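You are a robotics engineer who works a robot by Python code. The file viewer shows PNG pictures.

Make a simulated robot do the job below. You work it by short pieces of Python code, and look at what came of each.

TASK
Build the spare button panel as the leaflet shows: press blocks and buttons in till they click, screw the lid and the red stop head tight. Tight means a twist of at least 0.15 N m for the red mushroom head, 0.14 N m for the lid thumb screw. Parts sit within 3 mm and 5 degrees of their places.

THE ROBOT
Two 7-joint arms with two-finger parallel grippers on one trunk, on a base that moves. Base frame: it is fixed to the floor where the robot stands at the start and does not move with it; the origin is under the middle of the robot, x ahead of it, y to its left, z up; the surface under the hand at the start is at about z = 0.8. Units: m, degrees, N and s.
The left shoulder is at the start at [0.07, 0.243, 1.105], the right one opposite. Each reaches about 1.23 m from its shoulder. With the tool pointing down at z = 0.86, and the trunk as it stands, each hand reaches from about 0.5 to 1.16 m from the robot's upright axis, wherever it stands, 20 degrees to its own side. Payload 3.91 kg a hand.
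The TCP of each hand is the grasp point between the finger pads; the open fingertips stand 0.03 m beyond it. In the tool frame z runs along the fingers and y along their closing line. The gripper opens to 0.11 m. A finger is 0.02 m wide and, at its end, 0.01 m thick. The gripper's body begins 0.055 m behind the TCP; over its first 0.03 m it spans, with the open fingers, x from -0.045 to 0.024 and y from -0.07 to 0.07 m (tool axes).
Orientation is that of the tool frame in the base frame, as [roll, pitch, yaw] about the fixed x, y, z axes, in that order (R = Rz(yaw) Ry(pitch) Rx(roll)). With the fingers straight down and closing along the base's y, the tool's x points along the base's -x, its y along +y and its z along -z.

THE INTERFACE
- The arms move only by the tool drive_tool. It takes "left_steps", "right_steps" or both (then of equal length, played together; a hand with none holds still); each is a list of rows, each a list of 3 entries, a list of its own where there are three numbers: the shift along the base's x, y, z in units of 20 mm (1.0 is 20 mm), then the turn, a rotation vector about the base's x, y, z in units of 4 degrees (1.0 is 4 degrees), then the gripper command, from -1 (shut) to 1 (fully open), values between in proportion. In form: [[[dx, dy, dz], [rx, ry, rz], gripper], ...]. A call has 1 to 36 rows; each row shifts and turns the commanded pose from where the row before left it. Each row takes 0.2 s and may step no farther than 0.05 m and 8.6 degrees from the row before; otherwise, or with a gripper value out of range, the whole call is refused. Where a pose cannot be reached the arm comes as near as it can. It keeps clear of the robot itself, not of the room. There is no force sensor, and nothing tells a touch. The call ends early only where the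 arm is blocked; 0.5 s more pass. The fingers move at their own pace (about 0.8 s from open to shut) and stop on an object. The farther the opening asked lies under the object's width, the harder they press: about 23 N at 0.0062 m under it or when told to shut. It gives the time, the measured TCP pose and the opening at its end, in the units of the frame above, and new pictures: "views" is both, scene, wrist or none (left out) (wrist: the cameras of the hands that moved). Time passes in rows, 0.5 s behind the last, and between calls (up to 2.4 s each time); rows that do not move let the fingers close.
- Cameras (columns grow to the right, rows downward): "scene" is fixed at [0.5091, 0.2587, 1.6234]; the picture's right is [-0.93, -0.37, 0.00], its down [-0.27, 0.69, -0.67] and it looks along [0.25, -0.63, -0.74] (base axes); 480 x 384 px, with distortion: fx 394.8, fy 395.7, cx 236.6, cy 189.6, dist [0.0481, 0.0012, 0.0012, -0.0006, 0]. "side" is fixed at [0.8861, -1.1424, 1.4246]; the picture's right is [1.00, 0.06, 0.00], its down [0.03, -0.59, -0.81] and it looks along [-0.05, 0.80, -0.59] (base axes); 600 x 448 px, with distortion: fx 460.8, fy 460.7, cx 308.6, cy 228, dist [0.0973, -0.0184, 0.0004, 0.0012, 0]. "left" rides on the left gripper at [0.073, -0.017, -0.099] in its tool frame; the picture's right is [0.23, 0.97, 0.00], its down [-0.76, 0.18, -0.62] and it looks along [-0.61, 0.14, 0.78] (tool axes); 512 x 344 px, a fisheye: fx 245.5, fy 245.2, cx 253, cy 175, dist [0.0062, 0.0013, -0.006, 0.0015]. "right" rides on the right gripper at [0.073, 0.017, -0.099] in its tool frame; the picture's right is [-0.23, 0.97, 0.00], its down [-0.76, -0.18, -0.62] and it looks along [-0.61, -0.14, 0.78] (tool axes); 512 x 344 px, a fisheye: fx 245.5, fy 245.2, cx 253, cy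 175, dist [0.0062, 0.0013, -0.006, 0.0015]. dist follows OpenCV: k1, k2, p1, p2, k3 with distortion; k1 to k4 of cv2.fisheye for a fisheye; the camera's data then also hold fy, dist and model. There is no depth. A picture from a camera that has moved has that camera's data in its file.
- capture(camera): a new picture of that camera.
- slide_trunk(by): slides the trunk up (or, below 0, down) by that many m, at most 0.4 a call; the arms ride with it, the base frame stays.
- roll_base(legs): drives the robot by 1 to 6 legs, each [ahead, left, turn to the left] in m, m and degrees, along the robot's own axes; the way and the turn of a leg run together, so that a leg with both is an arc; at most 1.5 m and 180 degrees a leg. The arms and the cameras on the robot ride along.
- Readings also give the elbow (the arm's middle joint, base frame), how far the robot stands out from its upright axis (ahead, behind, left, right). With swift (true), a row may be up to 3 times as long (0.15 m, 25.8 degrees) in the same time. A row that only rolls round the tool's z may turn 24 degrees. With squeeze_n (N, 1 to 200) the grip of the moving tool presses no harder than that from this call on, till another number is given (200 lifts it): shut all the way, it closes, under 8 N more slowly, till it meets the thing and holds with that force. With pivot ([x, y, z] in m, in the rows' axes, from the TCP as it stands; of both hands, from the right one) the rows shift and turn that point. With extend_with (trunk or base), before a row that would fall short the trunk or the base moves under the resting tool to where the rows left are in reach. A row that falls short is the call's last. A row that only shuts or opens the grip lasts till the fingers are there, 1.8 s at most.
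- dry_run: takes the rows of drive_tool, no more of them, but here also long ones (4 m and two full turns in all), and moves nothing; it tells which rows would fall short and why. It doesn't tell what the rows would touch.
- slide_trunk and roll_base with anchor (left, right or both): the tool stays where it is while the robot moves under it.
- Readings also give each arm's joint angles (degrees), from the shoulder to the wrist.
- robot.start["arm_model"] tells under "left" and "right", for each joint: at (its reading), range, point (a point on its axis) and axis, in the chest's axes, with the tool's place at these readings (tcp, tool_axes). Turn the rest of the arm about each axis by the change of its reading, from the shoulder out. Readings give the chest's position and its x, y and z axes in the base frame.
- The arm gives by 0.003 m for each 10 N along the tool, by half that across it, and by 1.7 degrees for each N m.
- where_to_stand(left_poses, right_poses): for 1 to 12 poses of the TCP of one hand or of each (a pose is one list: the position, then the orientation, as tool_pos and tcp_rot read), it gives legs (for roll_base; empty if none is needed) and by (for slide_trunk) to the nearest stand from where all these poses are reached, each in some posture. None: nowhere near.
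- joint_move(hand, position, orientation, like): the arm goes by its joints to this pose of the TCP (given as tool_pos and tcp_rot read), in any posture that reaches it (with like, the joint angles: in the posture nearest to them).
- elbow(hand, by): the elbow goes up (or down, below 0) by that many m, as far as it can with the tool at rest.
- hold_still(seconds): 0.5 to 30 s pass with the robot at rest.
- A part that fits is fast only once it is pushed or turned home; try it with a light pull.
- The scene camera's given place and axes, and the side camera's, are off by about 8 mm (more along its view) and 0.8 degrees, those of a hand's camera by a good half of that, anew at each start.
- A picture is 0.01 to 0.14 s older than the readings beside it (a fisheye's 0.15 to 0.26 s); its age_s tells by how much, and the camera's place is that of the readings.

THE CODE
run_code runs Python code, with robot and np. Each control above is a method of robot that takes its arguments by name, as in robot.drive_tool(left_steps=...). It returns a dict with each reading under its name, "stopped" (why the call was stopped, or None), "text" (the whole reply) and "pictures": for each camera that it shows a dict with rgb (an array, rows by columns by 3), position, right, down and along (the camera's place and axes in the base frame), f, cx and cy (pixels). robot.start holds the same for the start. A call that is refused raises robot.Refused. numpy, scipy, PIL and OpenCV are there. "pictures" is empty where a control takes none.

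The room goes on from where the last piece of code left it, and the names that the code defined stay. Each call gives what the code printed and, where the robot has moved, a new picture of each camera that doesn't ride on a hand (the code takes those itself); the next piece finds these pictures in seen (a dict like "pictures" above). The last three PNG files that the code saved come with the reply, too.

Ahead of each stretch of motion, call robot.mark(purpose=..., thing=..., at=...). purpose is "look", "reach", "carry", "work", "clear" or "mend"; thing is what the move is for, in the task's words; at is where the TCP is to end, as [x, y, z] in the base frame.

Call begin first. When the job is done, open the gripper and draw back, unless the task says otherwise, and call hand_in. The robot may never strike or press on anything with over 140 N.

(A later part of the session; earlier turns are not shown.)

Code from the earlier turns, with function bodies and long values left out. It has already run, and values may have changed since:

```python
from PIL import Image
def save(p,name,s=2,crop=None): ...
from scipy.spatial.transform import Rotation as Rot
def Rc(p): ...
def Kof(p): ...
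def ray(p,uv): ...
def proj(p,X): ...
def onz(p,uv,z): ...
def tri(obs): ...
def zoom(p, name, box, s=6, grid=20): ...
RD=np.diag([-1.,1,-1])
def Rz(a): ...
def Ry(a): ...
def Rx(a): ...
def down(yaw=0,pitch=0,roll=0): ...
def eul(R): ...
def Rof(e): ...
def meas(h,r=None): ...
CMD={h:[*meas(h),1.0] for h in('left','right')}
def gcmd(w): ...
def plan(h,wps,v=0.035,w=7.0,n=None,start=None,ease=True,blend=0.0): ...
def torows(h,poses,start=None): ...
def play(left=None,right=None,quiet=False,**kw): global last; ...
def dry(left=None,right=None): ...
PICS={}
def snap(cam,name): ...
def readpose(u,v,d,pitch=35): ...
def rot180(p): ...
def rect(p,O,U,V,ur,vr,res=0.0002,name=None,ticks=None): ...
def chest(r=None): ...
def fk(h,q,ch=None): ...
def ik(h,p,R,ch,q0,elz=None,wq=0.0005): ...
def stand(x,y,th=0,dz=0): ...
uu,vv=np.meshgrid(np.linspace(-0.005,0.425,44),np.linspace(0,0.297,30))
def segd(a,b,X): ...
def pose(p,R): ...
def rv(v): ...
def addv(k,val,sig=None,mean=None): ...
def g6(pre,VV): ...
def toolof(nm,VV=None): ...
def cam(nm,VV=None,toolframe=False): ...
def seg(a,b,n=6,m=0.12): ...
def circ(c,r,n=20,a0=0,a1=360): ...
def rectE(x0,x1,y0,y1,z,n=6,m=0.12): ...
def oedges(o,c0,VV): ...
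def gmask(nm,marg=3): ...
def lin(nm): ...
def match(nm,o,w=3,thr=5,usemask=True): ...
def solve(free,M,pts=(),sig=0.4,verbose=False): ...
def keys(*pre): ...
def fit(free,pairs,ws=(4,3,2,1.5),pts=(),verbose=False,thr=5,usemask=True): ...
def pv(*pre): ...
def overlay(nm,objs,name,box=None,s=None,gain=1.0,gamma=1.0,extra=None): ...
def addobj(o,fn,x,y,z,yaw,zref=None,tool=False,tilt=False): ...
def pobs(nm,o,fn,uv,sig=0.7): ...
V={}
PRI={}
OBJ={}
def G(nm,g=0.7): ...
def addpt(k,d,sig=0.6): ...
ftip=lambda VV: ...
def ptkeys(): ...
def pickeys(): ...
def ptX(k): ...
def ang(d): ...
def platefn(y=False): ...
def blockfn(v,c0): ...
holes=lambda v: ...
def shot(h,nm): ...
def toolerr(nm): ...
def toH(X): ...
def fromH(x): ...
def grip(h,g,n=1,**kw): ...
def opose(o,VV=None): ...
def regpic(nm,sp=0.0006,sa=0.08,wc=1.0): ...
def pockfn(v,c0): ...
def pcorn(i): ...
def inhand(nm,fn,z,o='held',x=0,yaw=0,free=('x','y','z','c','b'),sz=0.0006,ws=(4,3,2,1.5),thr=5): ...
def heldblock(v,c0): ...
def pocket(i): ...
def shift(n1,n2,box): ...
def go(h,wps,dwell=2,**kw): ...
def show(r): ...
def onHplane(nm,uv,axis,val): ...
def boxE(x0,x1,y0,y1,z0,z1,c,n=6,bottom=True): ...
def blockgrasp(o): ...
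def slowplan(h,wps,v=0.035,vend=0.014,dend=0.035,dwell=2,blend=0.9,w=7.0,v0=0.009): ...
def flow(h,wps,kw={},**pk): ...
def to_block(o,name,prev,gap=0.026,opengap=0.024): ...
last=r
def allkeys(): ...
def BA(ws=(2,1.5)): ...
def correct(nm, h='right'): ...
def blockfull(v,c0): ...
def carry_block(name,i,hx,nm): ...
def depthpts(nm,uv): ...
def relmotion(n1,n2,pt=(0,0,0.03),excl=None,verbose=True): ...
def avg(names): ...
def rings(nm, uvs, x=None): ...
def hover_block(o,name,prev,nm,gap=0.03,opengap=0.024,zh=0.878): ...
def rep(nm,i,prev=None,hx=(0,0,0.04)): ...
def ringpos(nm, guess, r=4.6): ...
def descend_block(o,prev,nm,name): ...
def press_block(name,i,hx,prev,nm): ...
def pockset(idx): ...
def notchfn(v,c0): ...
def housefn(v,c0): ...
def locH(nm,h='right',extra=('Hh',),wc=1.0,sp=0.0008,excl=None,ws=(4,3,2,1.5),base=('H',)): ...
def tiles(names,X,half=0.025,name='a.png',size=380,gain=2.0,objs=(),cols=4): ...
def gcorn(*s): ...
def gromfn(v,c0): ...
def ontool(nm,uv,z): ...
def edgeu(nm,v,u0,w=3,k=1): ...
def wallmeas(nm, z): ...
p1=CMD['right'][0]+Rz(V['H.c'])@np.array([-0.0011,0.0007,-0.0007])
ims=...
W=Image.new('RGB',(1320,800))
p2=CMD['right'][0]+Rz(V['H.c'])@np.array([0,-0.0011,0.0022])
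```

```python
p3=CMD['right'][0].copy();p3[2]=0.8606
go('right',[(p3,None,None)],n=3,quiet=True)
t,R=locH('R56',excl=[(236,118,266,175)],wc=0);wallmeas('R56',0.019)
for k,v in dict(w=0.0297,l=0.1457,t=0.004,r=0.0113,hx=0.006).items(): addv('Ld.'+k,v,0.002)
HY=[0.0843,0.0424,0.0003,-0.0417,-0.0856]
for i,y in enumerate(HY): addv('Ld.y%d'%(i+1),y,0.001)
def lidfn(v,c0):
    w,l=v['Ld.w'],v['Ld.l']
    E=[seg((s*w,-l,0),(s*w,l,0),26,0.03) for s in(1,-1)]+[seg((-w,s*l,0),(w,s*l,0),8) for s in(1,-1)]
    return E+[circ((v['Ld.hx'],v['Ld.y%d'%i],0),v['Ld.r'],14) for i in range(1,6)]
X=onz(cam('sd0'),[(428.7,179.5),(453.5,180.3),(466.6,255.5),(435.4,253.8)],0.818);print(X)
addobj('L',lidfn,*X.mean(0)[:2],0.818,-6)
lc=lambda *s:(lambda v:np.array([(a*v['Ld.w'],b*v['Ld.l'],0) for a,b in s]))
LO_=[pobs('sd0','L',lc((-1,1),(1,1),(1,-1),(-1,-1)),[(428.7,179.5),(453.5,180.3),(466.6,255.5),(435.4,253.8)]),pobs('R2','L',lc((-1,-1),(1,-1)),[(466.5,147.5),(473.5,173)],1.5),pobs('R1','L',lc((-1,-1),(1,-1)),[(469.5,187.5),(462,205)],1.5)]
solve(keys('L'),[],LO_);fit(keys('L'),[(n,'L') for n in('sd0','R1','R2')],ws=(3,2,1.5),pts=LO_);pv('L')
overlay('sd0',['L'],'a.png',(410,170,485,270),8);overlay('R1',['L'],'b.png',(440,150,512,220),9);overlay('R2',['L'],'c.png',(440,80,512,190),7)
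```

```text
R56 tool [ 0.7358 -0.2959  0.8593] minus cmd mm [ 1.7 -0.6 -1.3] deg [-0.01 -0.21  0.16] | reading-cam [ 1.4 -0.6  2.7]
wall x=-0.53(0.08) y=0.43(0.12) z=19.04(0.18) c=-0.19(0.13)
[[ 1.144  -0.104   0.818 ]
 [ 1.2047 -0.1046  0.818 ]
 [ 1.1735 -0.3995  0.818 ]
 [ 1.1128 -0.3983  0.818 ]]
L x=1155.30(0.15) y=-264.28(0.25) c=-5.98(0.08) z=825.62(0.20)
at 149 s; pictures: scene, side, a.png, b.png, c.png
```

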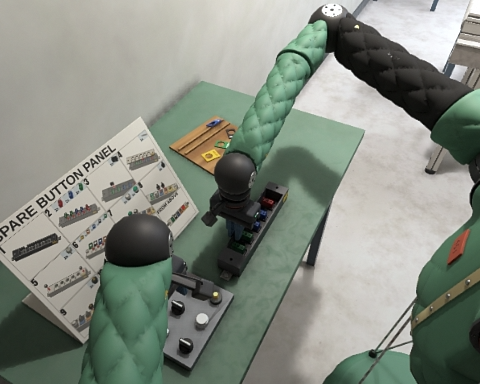

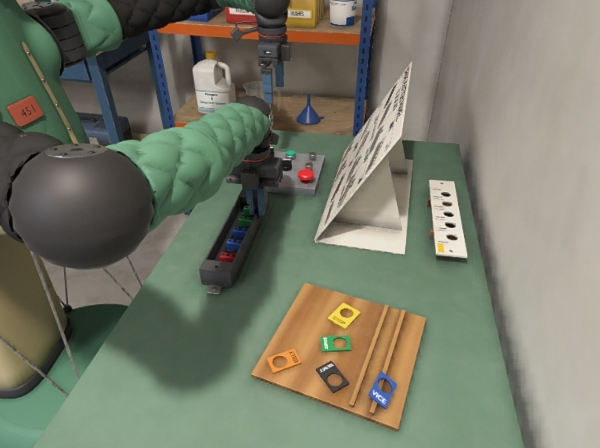

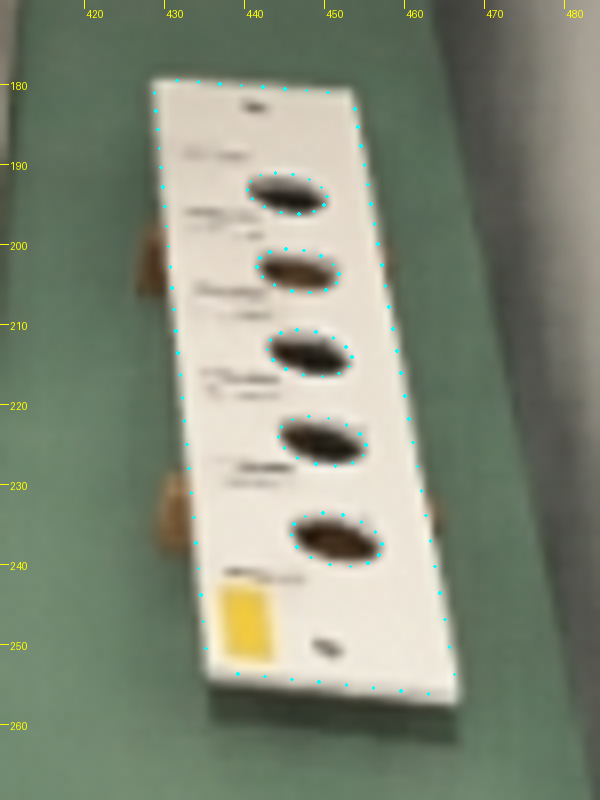

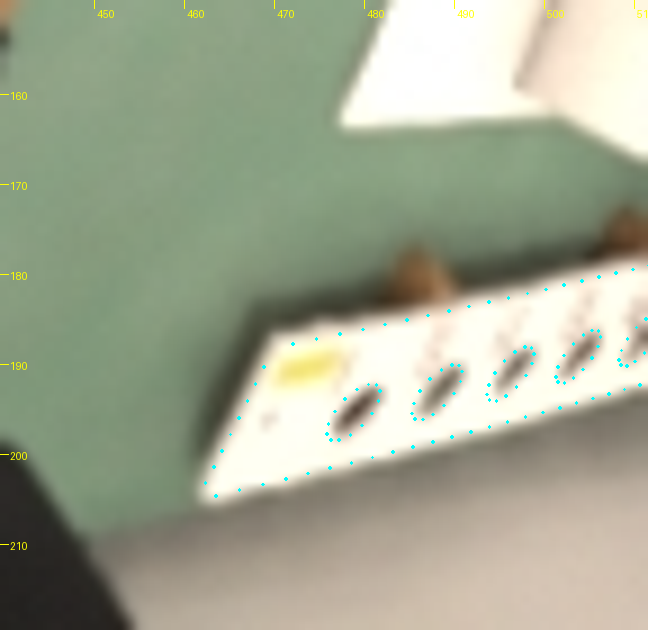

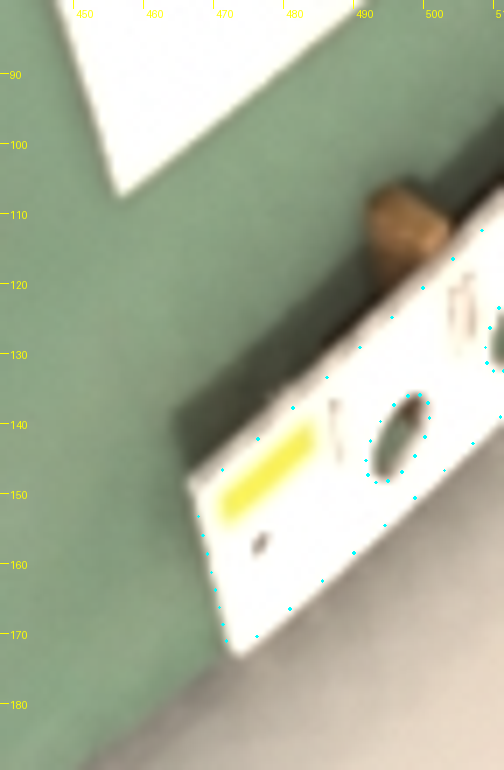

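```python
def perp(X):  # distance behind the lid's centre line
    t,R=opose('L');return np.round(((np.atleast_2d(X)-t)@R)[:,:2],4)
print('skirting foot',perp(onz(cam('R0'),[(118,153),(60,164),(1,176)],0)),perp(onz(cam('R1'),[(226,111.5),(150,124),(60,146)],0)),perp(onz(cam('sc0'),[(288,105.5),(306,81),(358,15)],0)))
print('table edge',perp(onz(cam('sd0'),[(458,143),(480,255),(524,447)],0.803)),perp(onz(cam('R1'),[(450,209),(255,237)],0.803)))
print('leaflet top corners',tri([(cam('sc0'),(140,116)),(cam('sd0'),(401,136))]),tri([(cam('sc0'),(82.5,342.5)),(cam('L0'),(241.7,112.7))]))
print('foot',perp(onz(cam('sd0'),[(404.3,253),(412.5,159.5)],0.804)))
TRc=tri([(cam('sc0'),(140,116)),(cam('sd0'),(401,136))])[0];LO=ptX('LBR');Lu=ptX('LBL')-LO;Lu[2]=0;Lu/=np.linalg.norm(Lu);Lv=(TRc-LO);print(np.linalg.norm(Lv));Lv/=np.linalg.norm(Lv)
LEAF=LO+uu.reshape(-1,1)*Lu+vv.reshape(-1,1)*Lv
qr=np.array(last['right_joint angles']);tL,RL=opose('L')
for lean in(30,38,45):
  for gy in(0,-0.025):
    R=down(V['L.c']-90,-lean);p=tL+RL@np.array([0,gy,-0.004])-R@np.array([-0.01,0,0.027])
    for elz in(1.0,1.08,1.16):
        q,e,a,pts=ik('right',p,R,chest(),np.array([85,20,-85,55,-80,70,-55.]),elz)
        print(lean,gy,np.round(q),round(e,4),'elbow',pts[3],'wr',pts[5],'clr',round(min(segd(pts[4],pts[5],LEAF),segd(pts[3],pts[4],LEAF)),3))
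```

```text
skirting foot [[ 0.074  -1.3521]
 [ 0.075  -1.9367]
 [ 0.0617 -3.0005]] [[ 0.0775 -0.8463]
 [ 0.0749 -1.2806]
 [ 0.0784 -2.0507]] [[ 0.0731 -1.8187]
 [ 0.0753 -2.1812]
 [ 0.0532 -3.5115]]
table edge [[ 0.0683  0.4097]
 [ 0.064  -0.1074]
 [ 0.0637 -0.5103]] [[ 0.065  -0.1559]
 [ 0.0621 -0.6951]]
leaflet top corners (array([ 1.0147, -0.38  ,  1.0644]), [array([-0.2, -0.1]), array([-0.3,  0.1])]) (array([0.9291, 0.0594, 0.8187]), [array([ 0.3, -0.1]), array([0.2, 0.3])])
foot [[-0.0878 -0.1283]
 [-0.0636  0.2855]]
0.2993269382974541
30 0 [ 77.  20. -74.  59. -84.  74. -50.] 0.0 elbow [ 0.7144 -0.6296  1.0019] wr [ 1.1359 -0.3605  1.0235] clr 0.068
30 0 [ 87.  21. -94.  59. -66.  64. -53.] 0.0 elbow [ 0.722  -0.6367  1.0776] wr [ 1.1359 -0.3605  1.0235] clr 0.063
30 0 [  97.   19. -115.   59.  -45.   56.  -59.] 0.0 elbow [ 0.7263 -0.6178  1.1522] wr [ 1.1359 -0.3605  1.0235] clr 0.054
30 -0.025 [ 77.  22. -74.  61. -83.  74. -51.] 0.0 elbow [ 0.7081 -0.6486  1.0018] wr [ 1.1333 -0.3853  1.0235] clr 0.083
30 -0.025 [ 87.  23. -94.  61. -66.  64. -54.] 0.0 elbow [ 0.7156 -0.6558  1.0777] wr [ 1.1333 -0.3853  1.0235] clr 0.079
30 -0.025 [  97.   21. -115.   61.  -46.   56.  -60.] 0.0 elbow [ 0.7204 -0.6373  1.1525] wr [ 1.1333 -0.3853  1.0235] clr 0.071
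38 0 [ 77.  22. -76.  60. -75.  67. -54.] 0.0 elbow [ 0.7076 -0.6495  1.0007] wr [ 1.1332 -0.3862  1.0078] clr 0.089
38 0 [ 87.  23. -96.  60. -57.  58. -58.] 0.0 elbow [ 0.716  -0.6542  1.0763] wr [ 1.1332 -0.3862  1.0078] clr 0.084
38 0 [  97.   20. -117.   60.  -35.   51.  -67.] 0.0 elbow [ 0.7219 -0.6334  1.1502] wr [ 1.1332 -0.3862  1.0078] clr 0.074
38 -0.025 [ 77.  24. -75.  61. -74.  68. -55.] 0.0 elbow [ 0.7009 -0.6677  1.0007] wr [ 1.1306 -0.4111  1.0078] clr 0.104
38 -0.025 [ 87.  25. -96.  61. -56.  59. -59.] 0.0 elbow [ 0.7092 -0.6724  1.0763] wr [ 1.1306 -0.4111  1.0078] clr 0.1
38 -0.025 [  97.   22. -117.   61.  -35.   52.  -68.] 0.0 elbow [ 0.7157 -0.6521  1.1504] wr [ 1.1306 -0.4111  1.0078] clr 0.092
45 0 [ 77.  24. -78.  61. -67.  62. -58.] 0.0 elbow [ 0.7019 -0.6643  0.9995] wr [ 1.1311 -0.4067  0.9912] clr 0.107
45 0 [ 87.  24. -98.  61. -47.  54. -65.] 0.0 elbow [ 0.7114 -0.6665  1.0747] wr [ 1.1311 -0.4067  0.9912] clr 0.102
45 0 [  97.   21. -119.   61.  -24.   48.  -75.] 0.0 elbow [ 0.7188 -0.6436  1.1478] wr [ 1.1311 -0.4067  0.9912] clr 0.093
45 -0.025 [ 77.  26. -77.  62. -66.  63. -59.] 0.0 elbow [ 0.6949 -0.6817  0.9995] wr [ 1.1285 -0.4316  0.9912] clr 0.123
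45 -0.025 [ 87.  26. -98.  62. -47.  55. -66.] 0.0 elbow [ 0.7044 -0.6841  1.0748] wr [ 1.1285 -0.4316  0.9912] clr 0.119
45 -0.025 [  97.   23. -119.   62.  -24.   49.  -76.] 0.0 elbow [ 0.7125 -0.6617  1.148 ] wr [ 1.1285 -0.4316  0.9912] clr 0.111
at 149 s; pictures: none, as the robot has not moved
```

```python
def bodypts(h):
    s=1 if h=='right' else -1
    B=[(x,y,z) for x in(-0.045,0.024) for y in(-0.065,0,0.065) for z in(-0.055,-0.085,-0.11)]
    B+=[(x,s*0.017+y,z) for x in(0.06,0.105) for y in(-0.025,0.025) for z in(-0.095,-0.14)]+[(0.06,0,-0.17)]
    B+=[(x,y,0.03) for x in(-0.01,0.01) for y in(-0.05,0.05)]
    return np.array(B)
def clearance(h,pl,extra=None,q0=None,verbose=True):
    q=np.array(last[h+'_joint angles']) if q0 is None else q0;B=bodypts(h)
    if extra is not None: B=np.vstack([B,extra])
    tL,RL=opose('L0') if 'L0' in OBJ else opose('L');out=[]
    for p,R,g in pl[::2]+[pl[-1]]:
        X=p+B@R.T;dl=np.linalg.norm(X[:,None]-LEAF[None],axis=2).min();dw=0.085-((X-tL)@RL)[:,0].max()
        q,e,a,pts=ik(h,p,R,chest(),q);fa=min(segd(pts[4],pts[5],LEAF),segd(pts[3],pts[4],LEAF))
        out.append((dl,dw,fa,X[:,2].min(),pts[3][2],e))
    out=np.array(out)
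    if verbose: print('min hand-leaflet %.3f hand-wall %.3f forearm axis-leaflet %.3f lowest %.3f elbow z %.3f ikerr %.4f'%(*out[:,:5].min(0),out[:,5].max()),np.round(q))
    return out
LEAN=40;GY=-0.015
RLg=down(V['L.c']-90,-LEAN);VT=np.array([-0.0095,0,0.0262])   # lowest pad corner
pLg=tL+RL@np.array([0,GY,-0.004])-RLg@VT;print(pLg,RLg@VT)
p=CMD['right'][0];g_=gcmd(0.078)
wps=[(np.r_[p[:2],0.925],None,None),(np.array([0.80,-0.48,0.935]),down(-96,-8),None),(np.array([1.04,-0.56,0.925]),down(-96,-32),None),(pLg+RL@np.array([0,-0.17,0.055]),RLg,None),(pLg+[0,0,0.04],None,None)]
pl=slowplan('right',wps,blend=1.2,dend=0.02);print(len(pl))
clearance('right',pl);dry(right=pl)
```

```text
[ 1.1527 -0.2887  0.8478] [ 0.001   0.0095 -0.0262]
28
min hand-leaflet 0.083 hand-wall 0.020 forearm axis-leaflet 0.090 lowest 0.845 elbow z 1.076 ikerr 0.0000 [ 87.  25. -91.  62. -59.  61. -57.]
every row is in reach
at 149 s; pictures: scene, side
```

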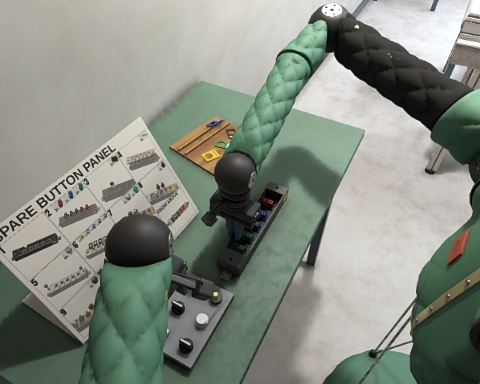

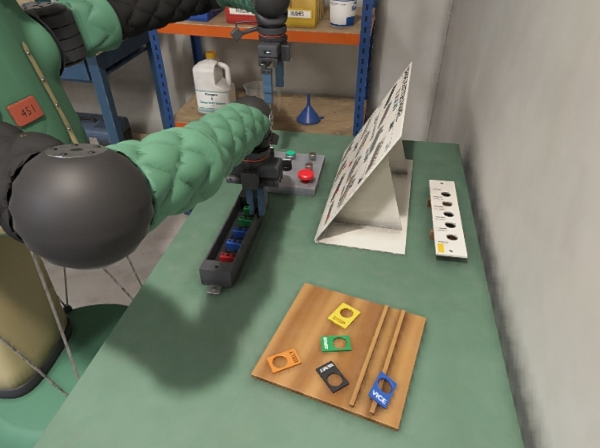

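```python
robot.mark(purpose='clear',thing='grommet',at=[p[0],p[1],0.92])
grip('right',gcmd(0.02),quiet=True)
robot.mark(purpose='reach',thing='lid',at=list(map(float,pLg)))
pl=slowplan('right',wps[:4],blend=1.2,dend=0.02,vend=0.02)
pl=[(a,b,g_ if i>4 else c) for i,(a,b,c) in enumerate(pl)]
play(right=pl)
shot('right','R57');overlay('R57',['L'],'a.png',(0,0,512,280),2.8)
```

```text
t 154.5 stopped None
  right [ 1.137  -0.4603  0.9015] gap 0.0785 err mm [ 2.  -2.5 -1.3] deg [-0.3  0.1 -0.2] q [ 88.  37. -91.  66. -56.  66. -64.] elb [0.6552, -0.7827, 1.0835]
at 155 s; pictures: scene, side, a.png
```

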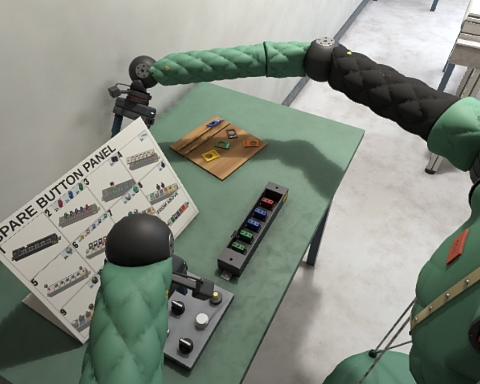

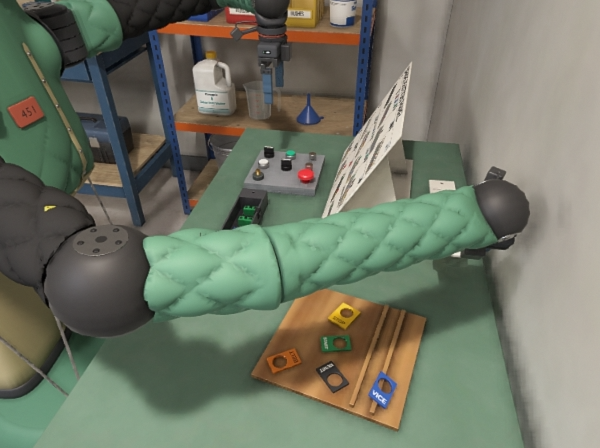

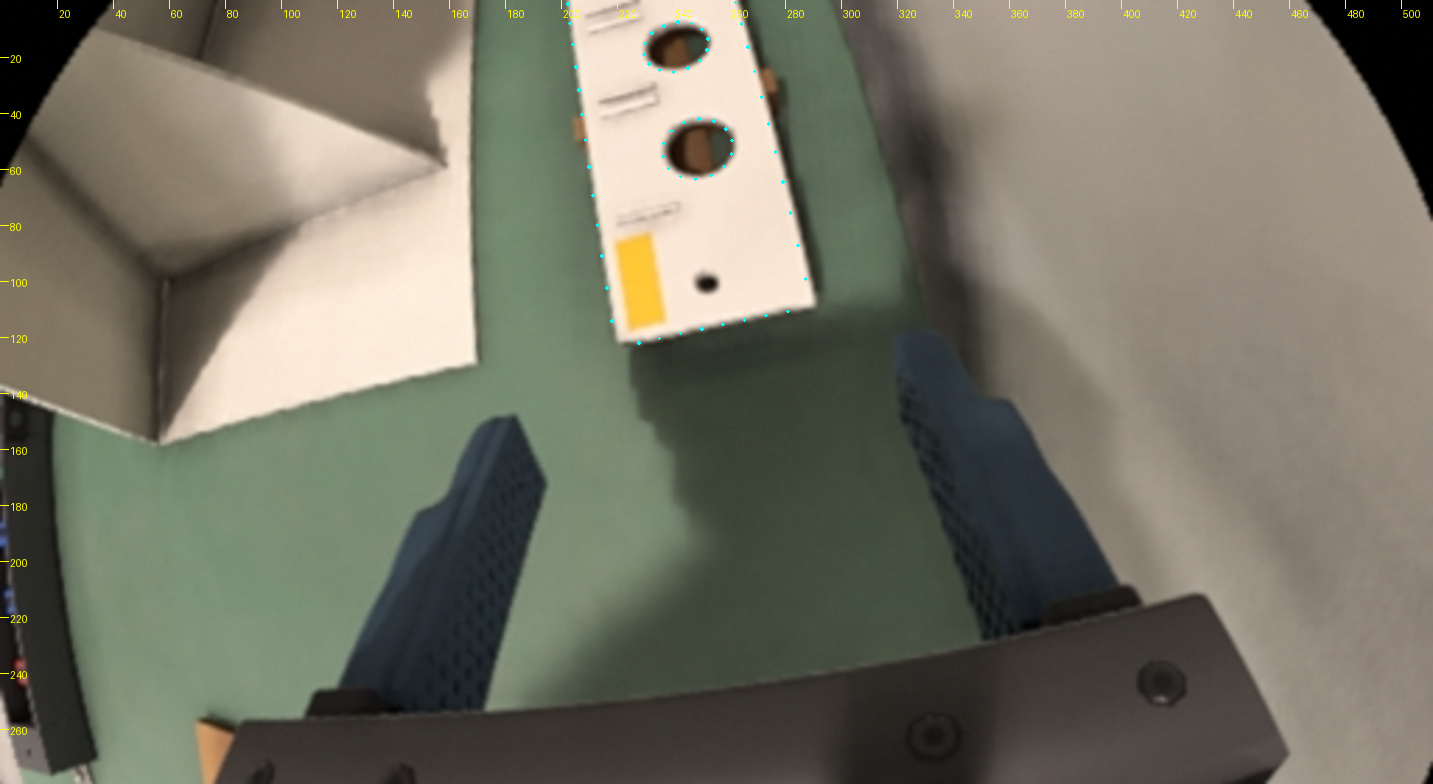

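```python
addv('Ld.sr',0.003,0.001);addv('Ld.sy0',0.1325,0.001);addv('Ld.sy1',0.1325,0.001);addv('Ld.sx',0,0.0005)
def lidfn(v,c0):
    w,l=v['Ld.w'],v['Ld.l']
    E=[seg((s*w,-l,0),(s*w,l,0),34,0.02) for s in(1,-1)]+[seg((-w,s*l,0),(w,s*l,0),10) for s in(1,-1)]
    return E+[circ((v['Ld.hx'],v['Ld.y%d'%i],0),v['Ld.r'],16) for i in range(1,6)]+[circ((v['Ld.sx'],-v['Ld.sy0'],0),v['Ld.sr'],8),circ((v['Ld.sx'],v['Ld.sy1'],0),v['Ld.sr'],8)]
OBJ['L']['fn']=lidfn
fit(keys('L','P_R57'),[(n,'L') for n in('sd0','R1','R2','R57')],ws=(3,2,1.5));pv('L');toolerr('R57')
tL,RL=opose('L');RLg=down(V['L.c']-90,-LEAN);pLg=tL+RL@np.array([0,GY,-0.004])-RLg@VT
pl=slowplan('right',[(pLg+[0,0,0.04]-correct('R57')*[1,0,0],RLg,None)],v=0.028,dend=0.02);clearance('right',pl)
play(right=pl)
shot('right','R58')
fit(keys('L','P_R57','P_R58','Ld'),[(n,'L') for n in('sd0','R1','R2','R57','R58')],ws=(3,2,1.5));pv('L','Ld');toolerr('R58')
overlay('R58',['L'],'a.png',(100,0,420,280),3.5)
```

```text
L x=1155.28(0.12) y=-264.29(0.19) c=-5.92(0.06) z=825.77(0.15)
R57 tool [ 1.1357 -0.4593  0.9015] minus cmd mm [ 0.6 -1.5 -1.3] deg [-0.33  0.14 -0.15] | reading-cam [ 1.3 -1.   0. ]
min hand-leaflet 0.090 hand-wall 0.020 forearm axis-leaflet 0.090 lowest 0.859 elbow z 1.080 ikerr 0.0000 [ 87.  25. -92.  62. -58.  60. -57.]
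t 156.8 stopped None
  right [ 1.1533 -0.2909  0.889 ] gap 0.0785 err mm [ 1.2 -2.2  1.1] deg [-0.3  0.1 -0.2] q [ 88.  25. -92.  62. -58.  61. -57.] elb [0.7107, -0.6817, 1.079]
L x=1155.57(0.12) y=-263.41(0.31) c=-5.83(0.05) z=825.19(0.15)
Ld w=30.18(0.05) l=146.36(0.28) t=4.00(2.00) r=10.72(0.04) hx=6.01(0.06) y1=83.53(0.34) y2=41.70(0.31) y3=-0.22(0.30) y4=-41.64(0.29) y5=-85.84(0.30) sr=2.95(0.10) sy0=132.72(0.32) sy1=132.75(0.42) sx=-0.12(0.13)
R58 tool [ 1.153  -0.2903  0.8899] minus cmd mm [ 0.8 -1.5  2. ] deg [-0.3   0.14 -0.24] | reading-cam [ 0.3 -0.6 -0.9]
at 157 s; pictures: scene, side, a.png
```

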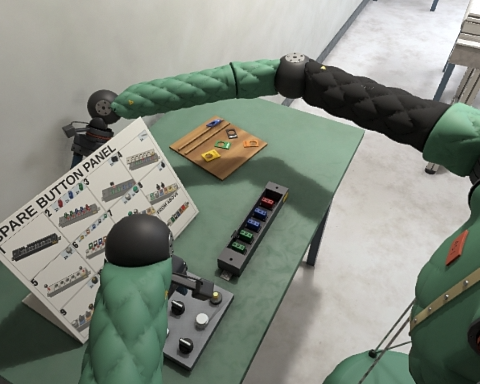

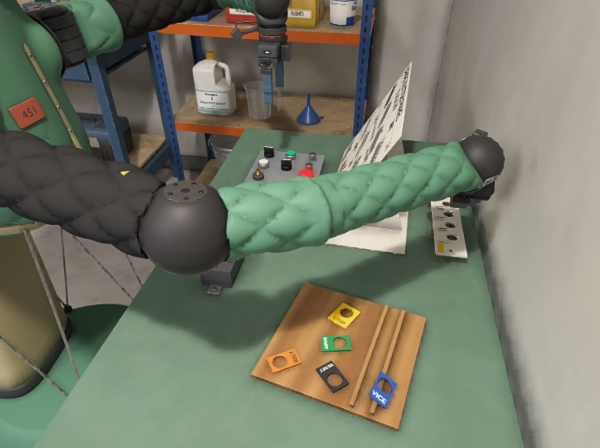

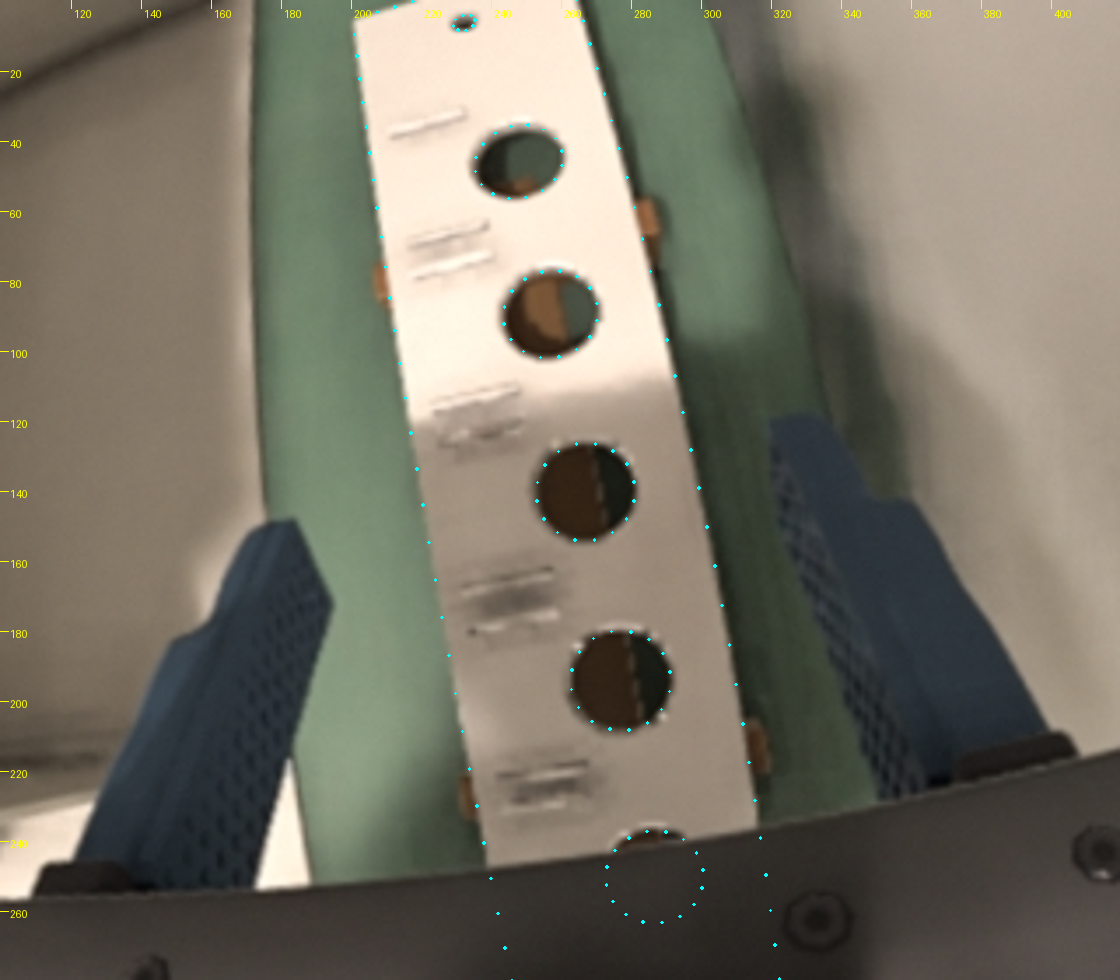

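```python
tL,RL=opose('L');RLg=down(V['L.c']-90,-LEAN);pLg=tL+RL@np.array([0,GY,-0.004])-RLg@VT
go('right',[(pLg-correct('R58')*[1,1,0.6],Rot.from_rotvec(np.radians([0.3,-0.1,0.2])).as_matrix()@RLg,None)],v=0.013)
shot('right','R59');fit(keys('P_R59'),[('R59','L')],ws=(4,3,2,1.5));toolerr('R59')
t,R=toolof('R59');print('pad corner in lid frame',(t+R@VT-tL)@RL,'rot',Rot.from_matrix(R@RLg.T).as_rotvec(degrees=True))
overlay('R59',['L'],'a.png',(140,0,380,260),4)
```

```text
t 158.5 stopped None
  right [ 1.1543 -0.288   0.8461] gap 0.0785 err mm [ 2.1 -1.7 -0.1] deg [-0. -0. -0.] q [ 85.  24. -92.  61. -58.  59. -60.] elb [0.7086, -0.6749, 1.0579]
R59 tool [ 1.154  -0.2876  0.847 ] minus cmd mm [ 1.8 -1.3  0.8] deg [-0.02  0.03 -0.01] | reading-cam [ 0.3 -0.4 -0.9]
pad corner in lid frame [ 0.0009 -0.0146 -0.0043] rot [ 0.2827 -0.0656  0.1862]
at 159 s; pictures: scene, side, a.png
```

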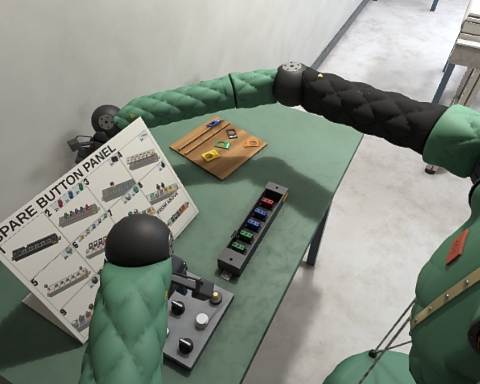

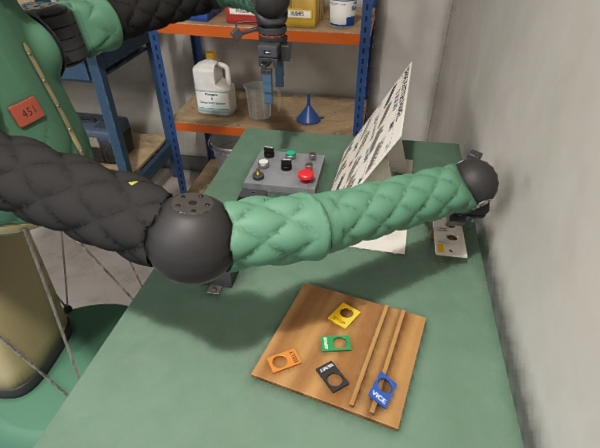

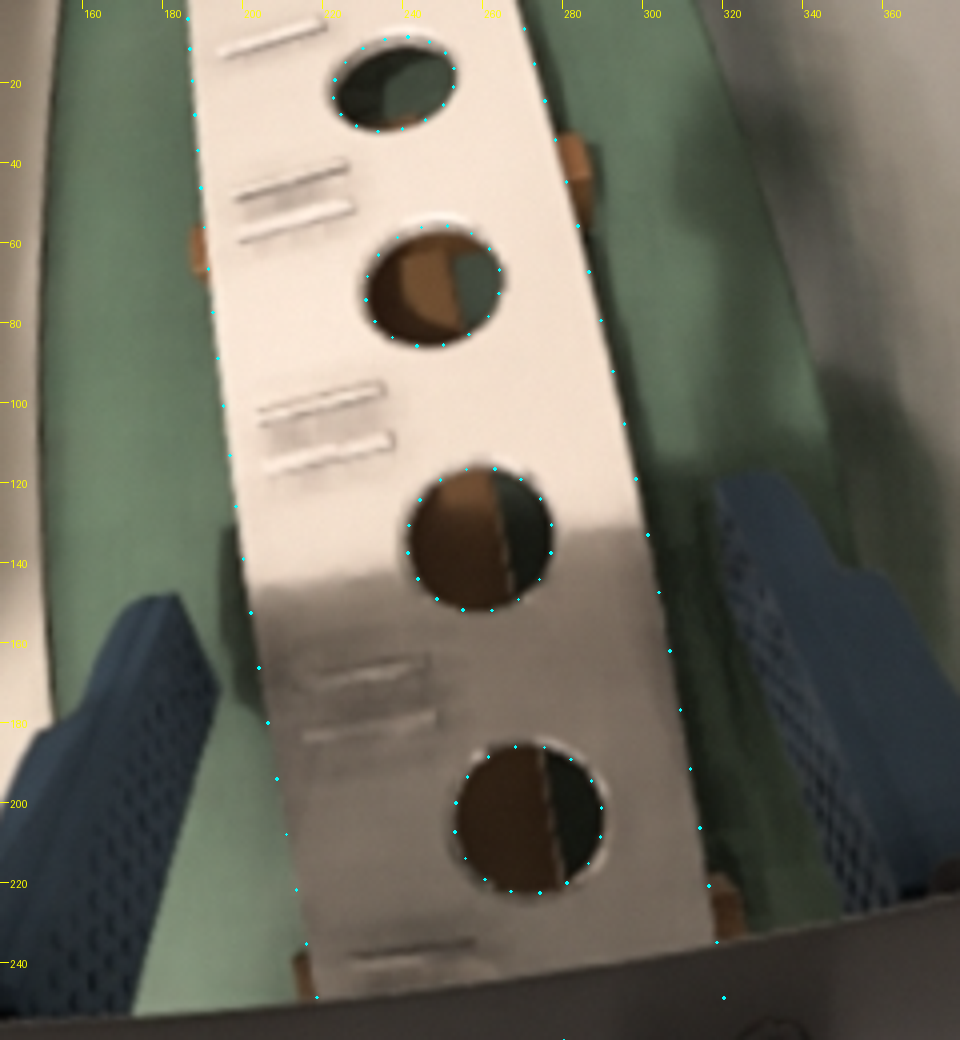

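```python
robot.mark(purpose='carry',thing='lid',at=list(map(float,fromH([0,GY,0])-RLg@VT)))
grip('right',-1,quiet=True);print(last['right_finger_gap'])
p=CMD['right'][0]
go('right',[(p+RL@np.array([0,-0.005,0.03]),None,None)],v=0.01)
shot('right','R60')
t,R=toolof('R59');Rrel=R.T@RL;trel=R.T@(tL-t)
def settool(o,fn,trel,Rrel):
    addobj(o,fn,*trel,0,tool=True,tilt=True);OBJ[o]['R0']=Rrel;OBJ[o].pop('flip',None)
    for k in 'xyzabc': PRI.pop(o+'.'+k,None)
def opose(o,VV=None):
    VV=V if VV is None else VV; t,e=g6(o,VV); ob=OBJ[o]
    if ob.get('zref'): t=t+np.array([0,0,VV[ob['zref']]])
    R=Rz(e[2])@Ry(e[1])@Rx(e[0])
    if ob.get('flip'): R=RD@R
    if 'R0' in ob: R=ob['R0']@R
    if ob.get('parent'):
        tp,Rp=opose(ob['parent'],VV); return tp+Rp@t,Rp@R
    return t,R
settool('Lh',lidfn,trel,Rrel);PRI['Lh.b']=(0,0.5);pv('Lh')
fit(keys('Lh'),[('R60','Lh')],ws=(5,4,3,2,1.5));pv('Lh')
overlay('R60',['Lh'],'a.png',(140,0,380,260),4)
```

```text
0.0594
t 161.6 stopped None
  right [ 1.1546 -0.2915  0.8761] gap 0.0594 err mm [ 2.9 -0.2 -0.1] deg [-0.1  0.2  0.1] q [ 87.  25. -92.  62. -58.  60. -59.] elb [0.7072, -0.6777, 1.071]
Lh x=4.41(0.00) y=-0.85(0.00) c=0.00(0.00) z=32.31(0.00) a=0.00(0.00) b=0.00(0.00)
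Lh x=4.55(0.12) y=-0.10(0.05) c=0.12(0.05) z=32.50(0.17) a=0.15(0.18) b=0.38(0.34)
at 162 s; pictures: scene, side, a.png
```

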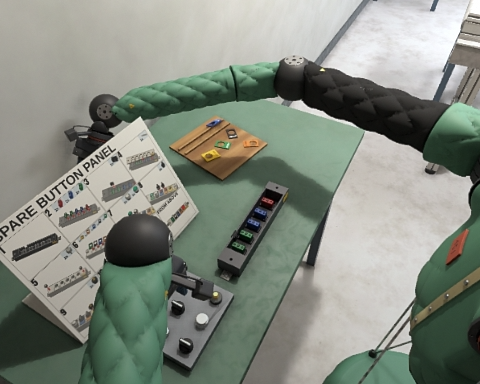

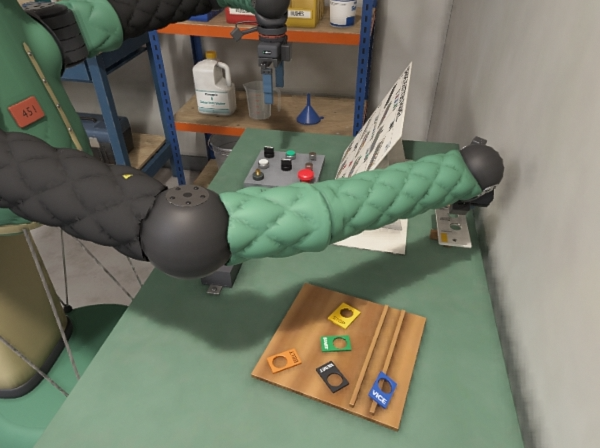

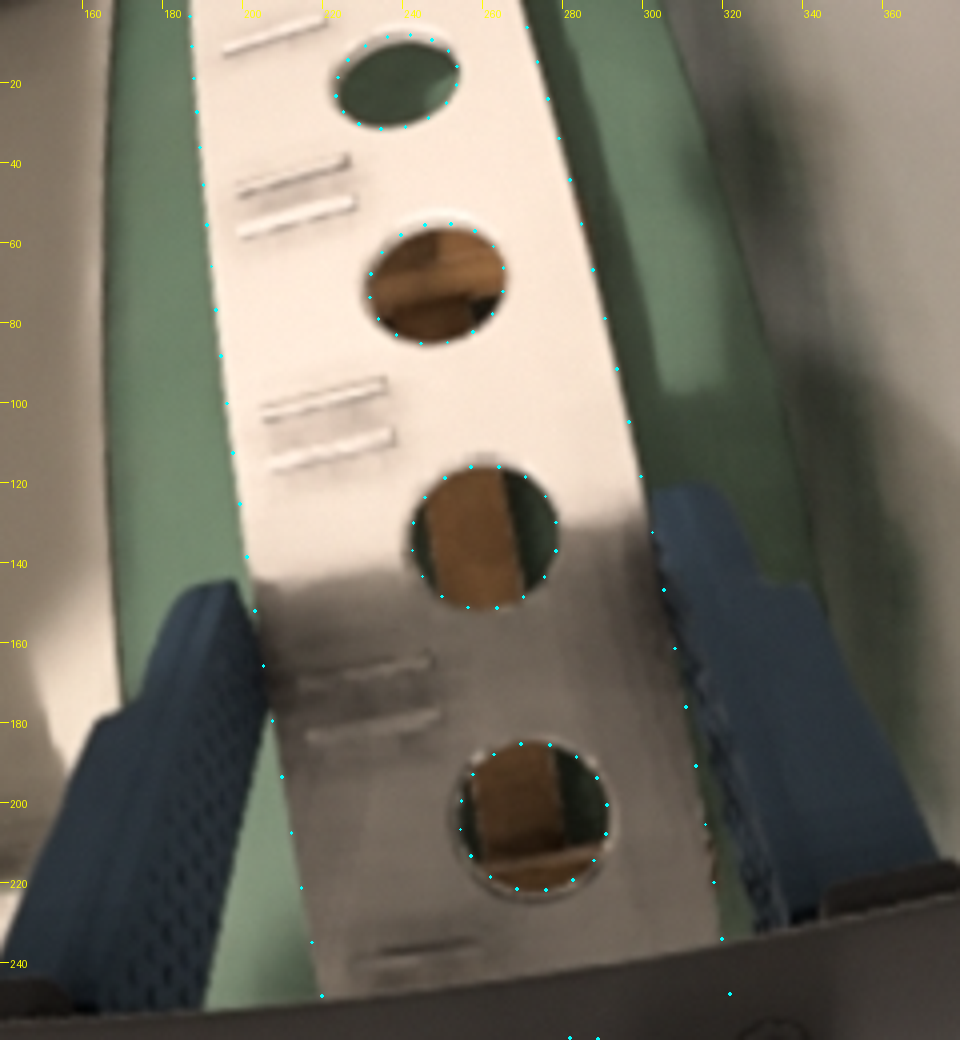

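```python
def ringz(nm,uvs,i):
    c=cam(nm);t,R=opose('H');o=R.T@(c['position']-t);d=ray(c,uvs)@R
    tg=np.array([0.0058,V['Kd.y%d'%i]])
    X=min([(o+d*((k-o[2])/d[:,2])[:,None]).mean(0) for k in np.linspace(-0.02,0,201)],key=lambda q:np.linalg.norm(q[:2]-tg));return np.round((X-np.r_[tg,0])*1e3,1)
print('R47b',[ringz('R47b',u,i) for i,u in((1,[(246.4,141.5),(255.5,173.8)]),(2,[(173.5,157.5),(187.8,185.3)]),(3,[(117,171.3),(132.5,195)]),(4,[(76,181.7),(91,203)]))])
zoom(np.clip(255*(PICS['R39']['rgb']/255.*2.5)**0.8,0,255),'a.png',(60,125,220,215),8,10)
zoom(np.clip(255*(PICS['R35']['rgb']/255.*2.5)**0.8,0,255),'b.png',(100,125,220,205),8,10)
tl,Rl=opose('Lh');tH,RH_=opose('H')
def lidtarget(dz):
    tl,Rl=opose('Lh');tH,RH_=opose('H');R=RH_@Rl.T;return tH+[0,0,0.004+dz]-R@tl,R
pT,RT=lidtarget(0.018);print(pT,eul(RT))
p=CMD['right'][0]
wps=[(np.r_[(p+RL@np.array([0,-0.04,0]))[:2],0.905],None,None),(np.array([1.11,-0.62,0.91]),None,None),(np.array([0.74,-0.60,0.915]),RT,None),(np.r_[pT[:2],0.91],None,None),(pT,None,None)]
pl=slowplan('right',wps,blend=1.6,dend=0.02,v=0.03,vend=0.012)
ex=np.array([tl+Rl@np.array([x,y,0]) for x in(-0.03,0.03) for y in np.linspace(-0.146,0.146,7)])
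print(len(pl));clearance('right',pl,ex);dry(right=pl)
FT=np.array([[1.06,-0.385,0.805]]);print(min(np.linalg.norm(a+ex@b.T-FT,axis=1).min() for a,b,c in pl))
```

```text
R47b [array([-0.1, -0.4, -8.6]), array([-0. , -0. , -9.3]), array([-0.2, -0.1, -9.6]), array([-0.3, -0.1, -9.8])]
[ 0.7002 -0.3807  0.8852] [179.455  -40.1409  84.1757]
36
min hand-leaflet 0.072 hand-wall 0.021 forearm axis-leaflet 0.101 lowest 0.855 elbow z 1.077 ikerr 0.0000 [ 87.  65. -95. 134. -84.  46. -20.]
every row is in reach
0.0795598936040953
at 162 s; pictures: scene, side, a.png, b.png
```

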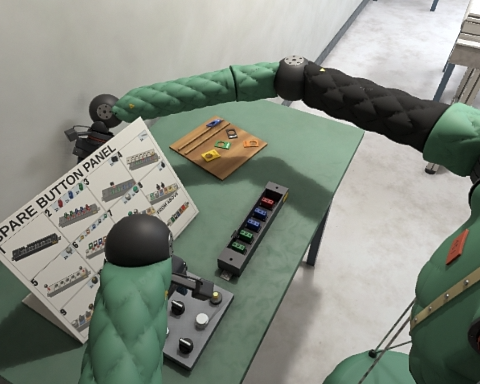

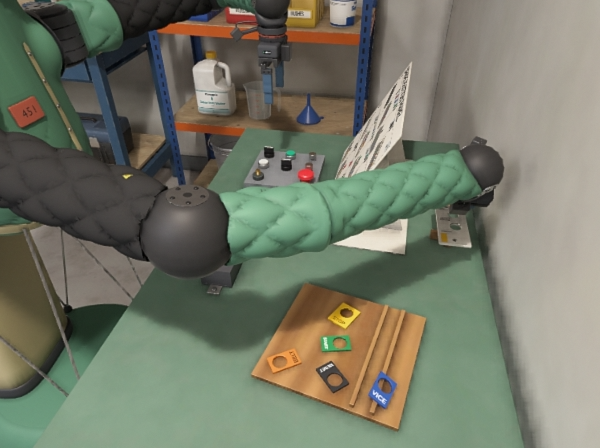

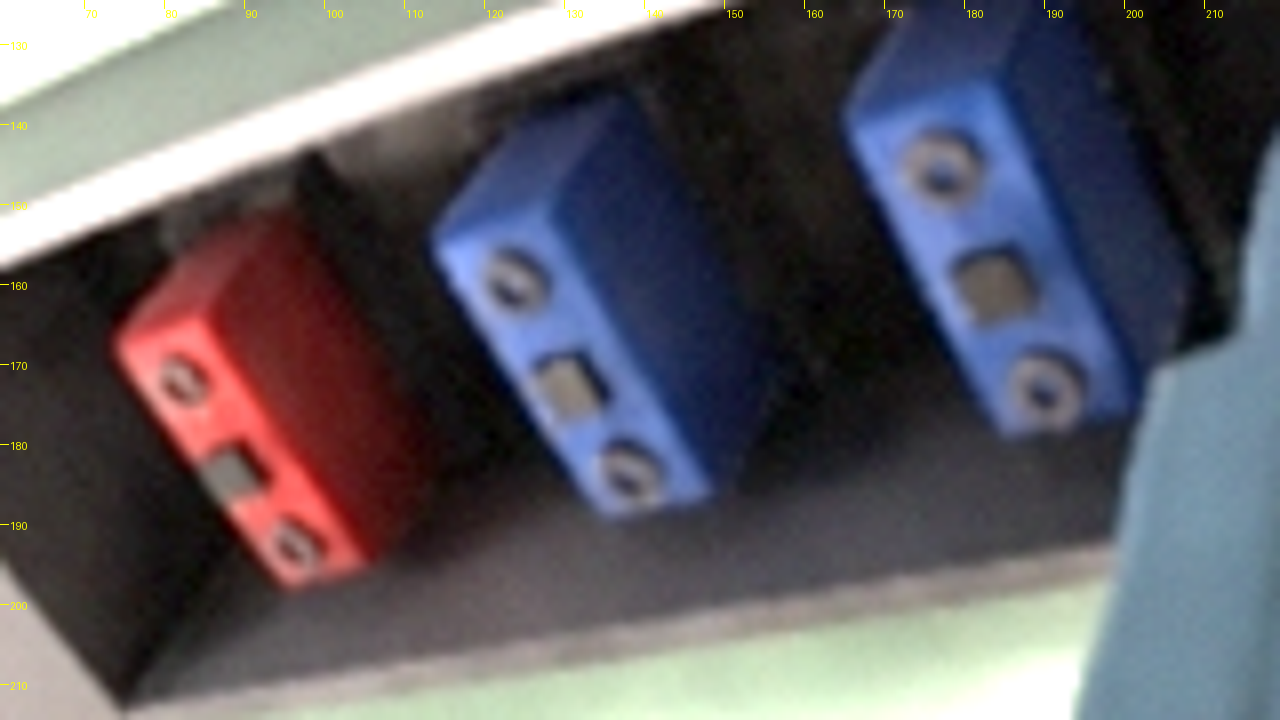

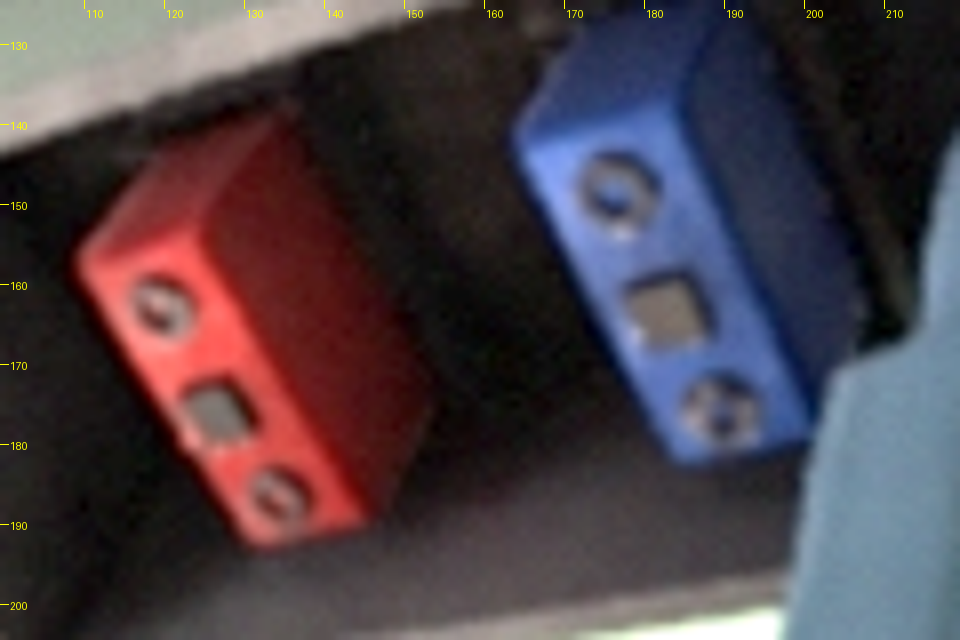

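```python
print('R39',[ringz('R39',u,i) for i,u in((3,[(177.3,145.5),(190.3,173.3)]),(4,[(124,159.5),(138.3,184)]),(5,[(82.5,172),(96.3,193)]))])
print('R35',[ringz('R35',u,i) for i,u in((4,[(176.7,148.5),(189.5,176)]),(5,[(119.7,162.8),(134.5,187)]))])
play(right=pl)
snap('right','R61');regpic('R61');shot('left','L3');snap('scene','sc3');snap('side','sd3')
fit(keys('Lh'),[('R61','Lh')],ws=(4,3,2,1.5));pv('Lh');toolerr('R61')
overlay('R61',['Lh','H'],'a.png',(100,0,420,260),4)
zoom(PICS['L3'],'b.png',(0,0,130,100),9,10)
```

```text
R39 [array([-0.1, -0.2, -9.4]), array([  0.1,   0.1, -10. ]), array([-0. , -0.1, -9.8])]
R35 [array([-0.1, -0.1, -9.8]), array([-0.1, -0.1, -9.8])]
t 169.7 stopped None
  right [ 0.7009 -0.3823  0.8864] gap 0.0594 err mm [ 0.7 -1.6  1.2] deg [-0.1  0.1  0.1] q [ 87.  64. -96. 134. -85.  46. -20.] elb [0.4674, -0.9525, 1.0866]
Lh x=4.64(0.13) y=-0.08(0.05) c=0.14(0.05) z=32.33(0.18) a=-0.32(0.20) b=0.55(0.35)
R61 tool [ 0.7009 -0.3818  0.8858] minus cmd mm [ 0.7 -1.1  0.7] deg [-0.13  0.13  0.12] | reading-cam [ 0.  -0.5  0.6]
at 170 s; pictures: scene, side, a.png, b.png
```

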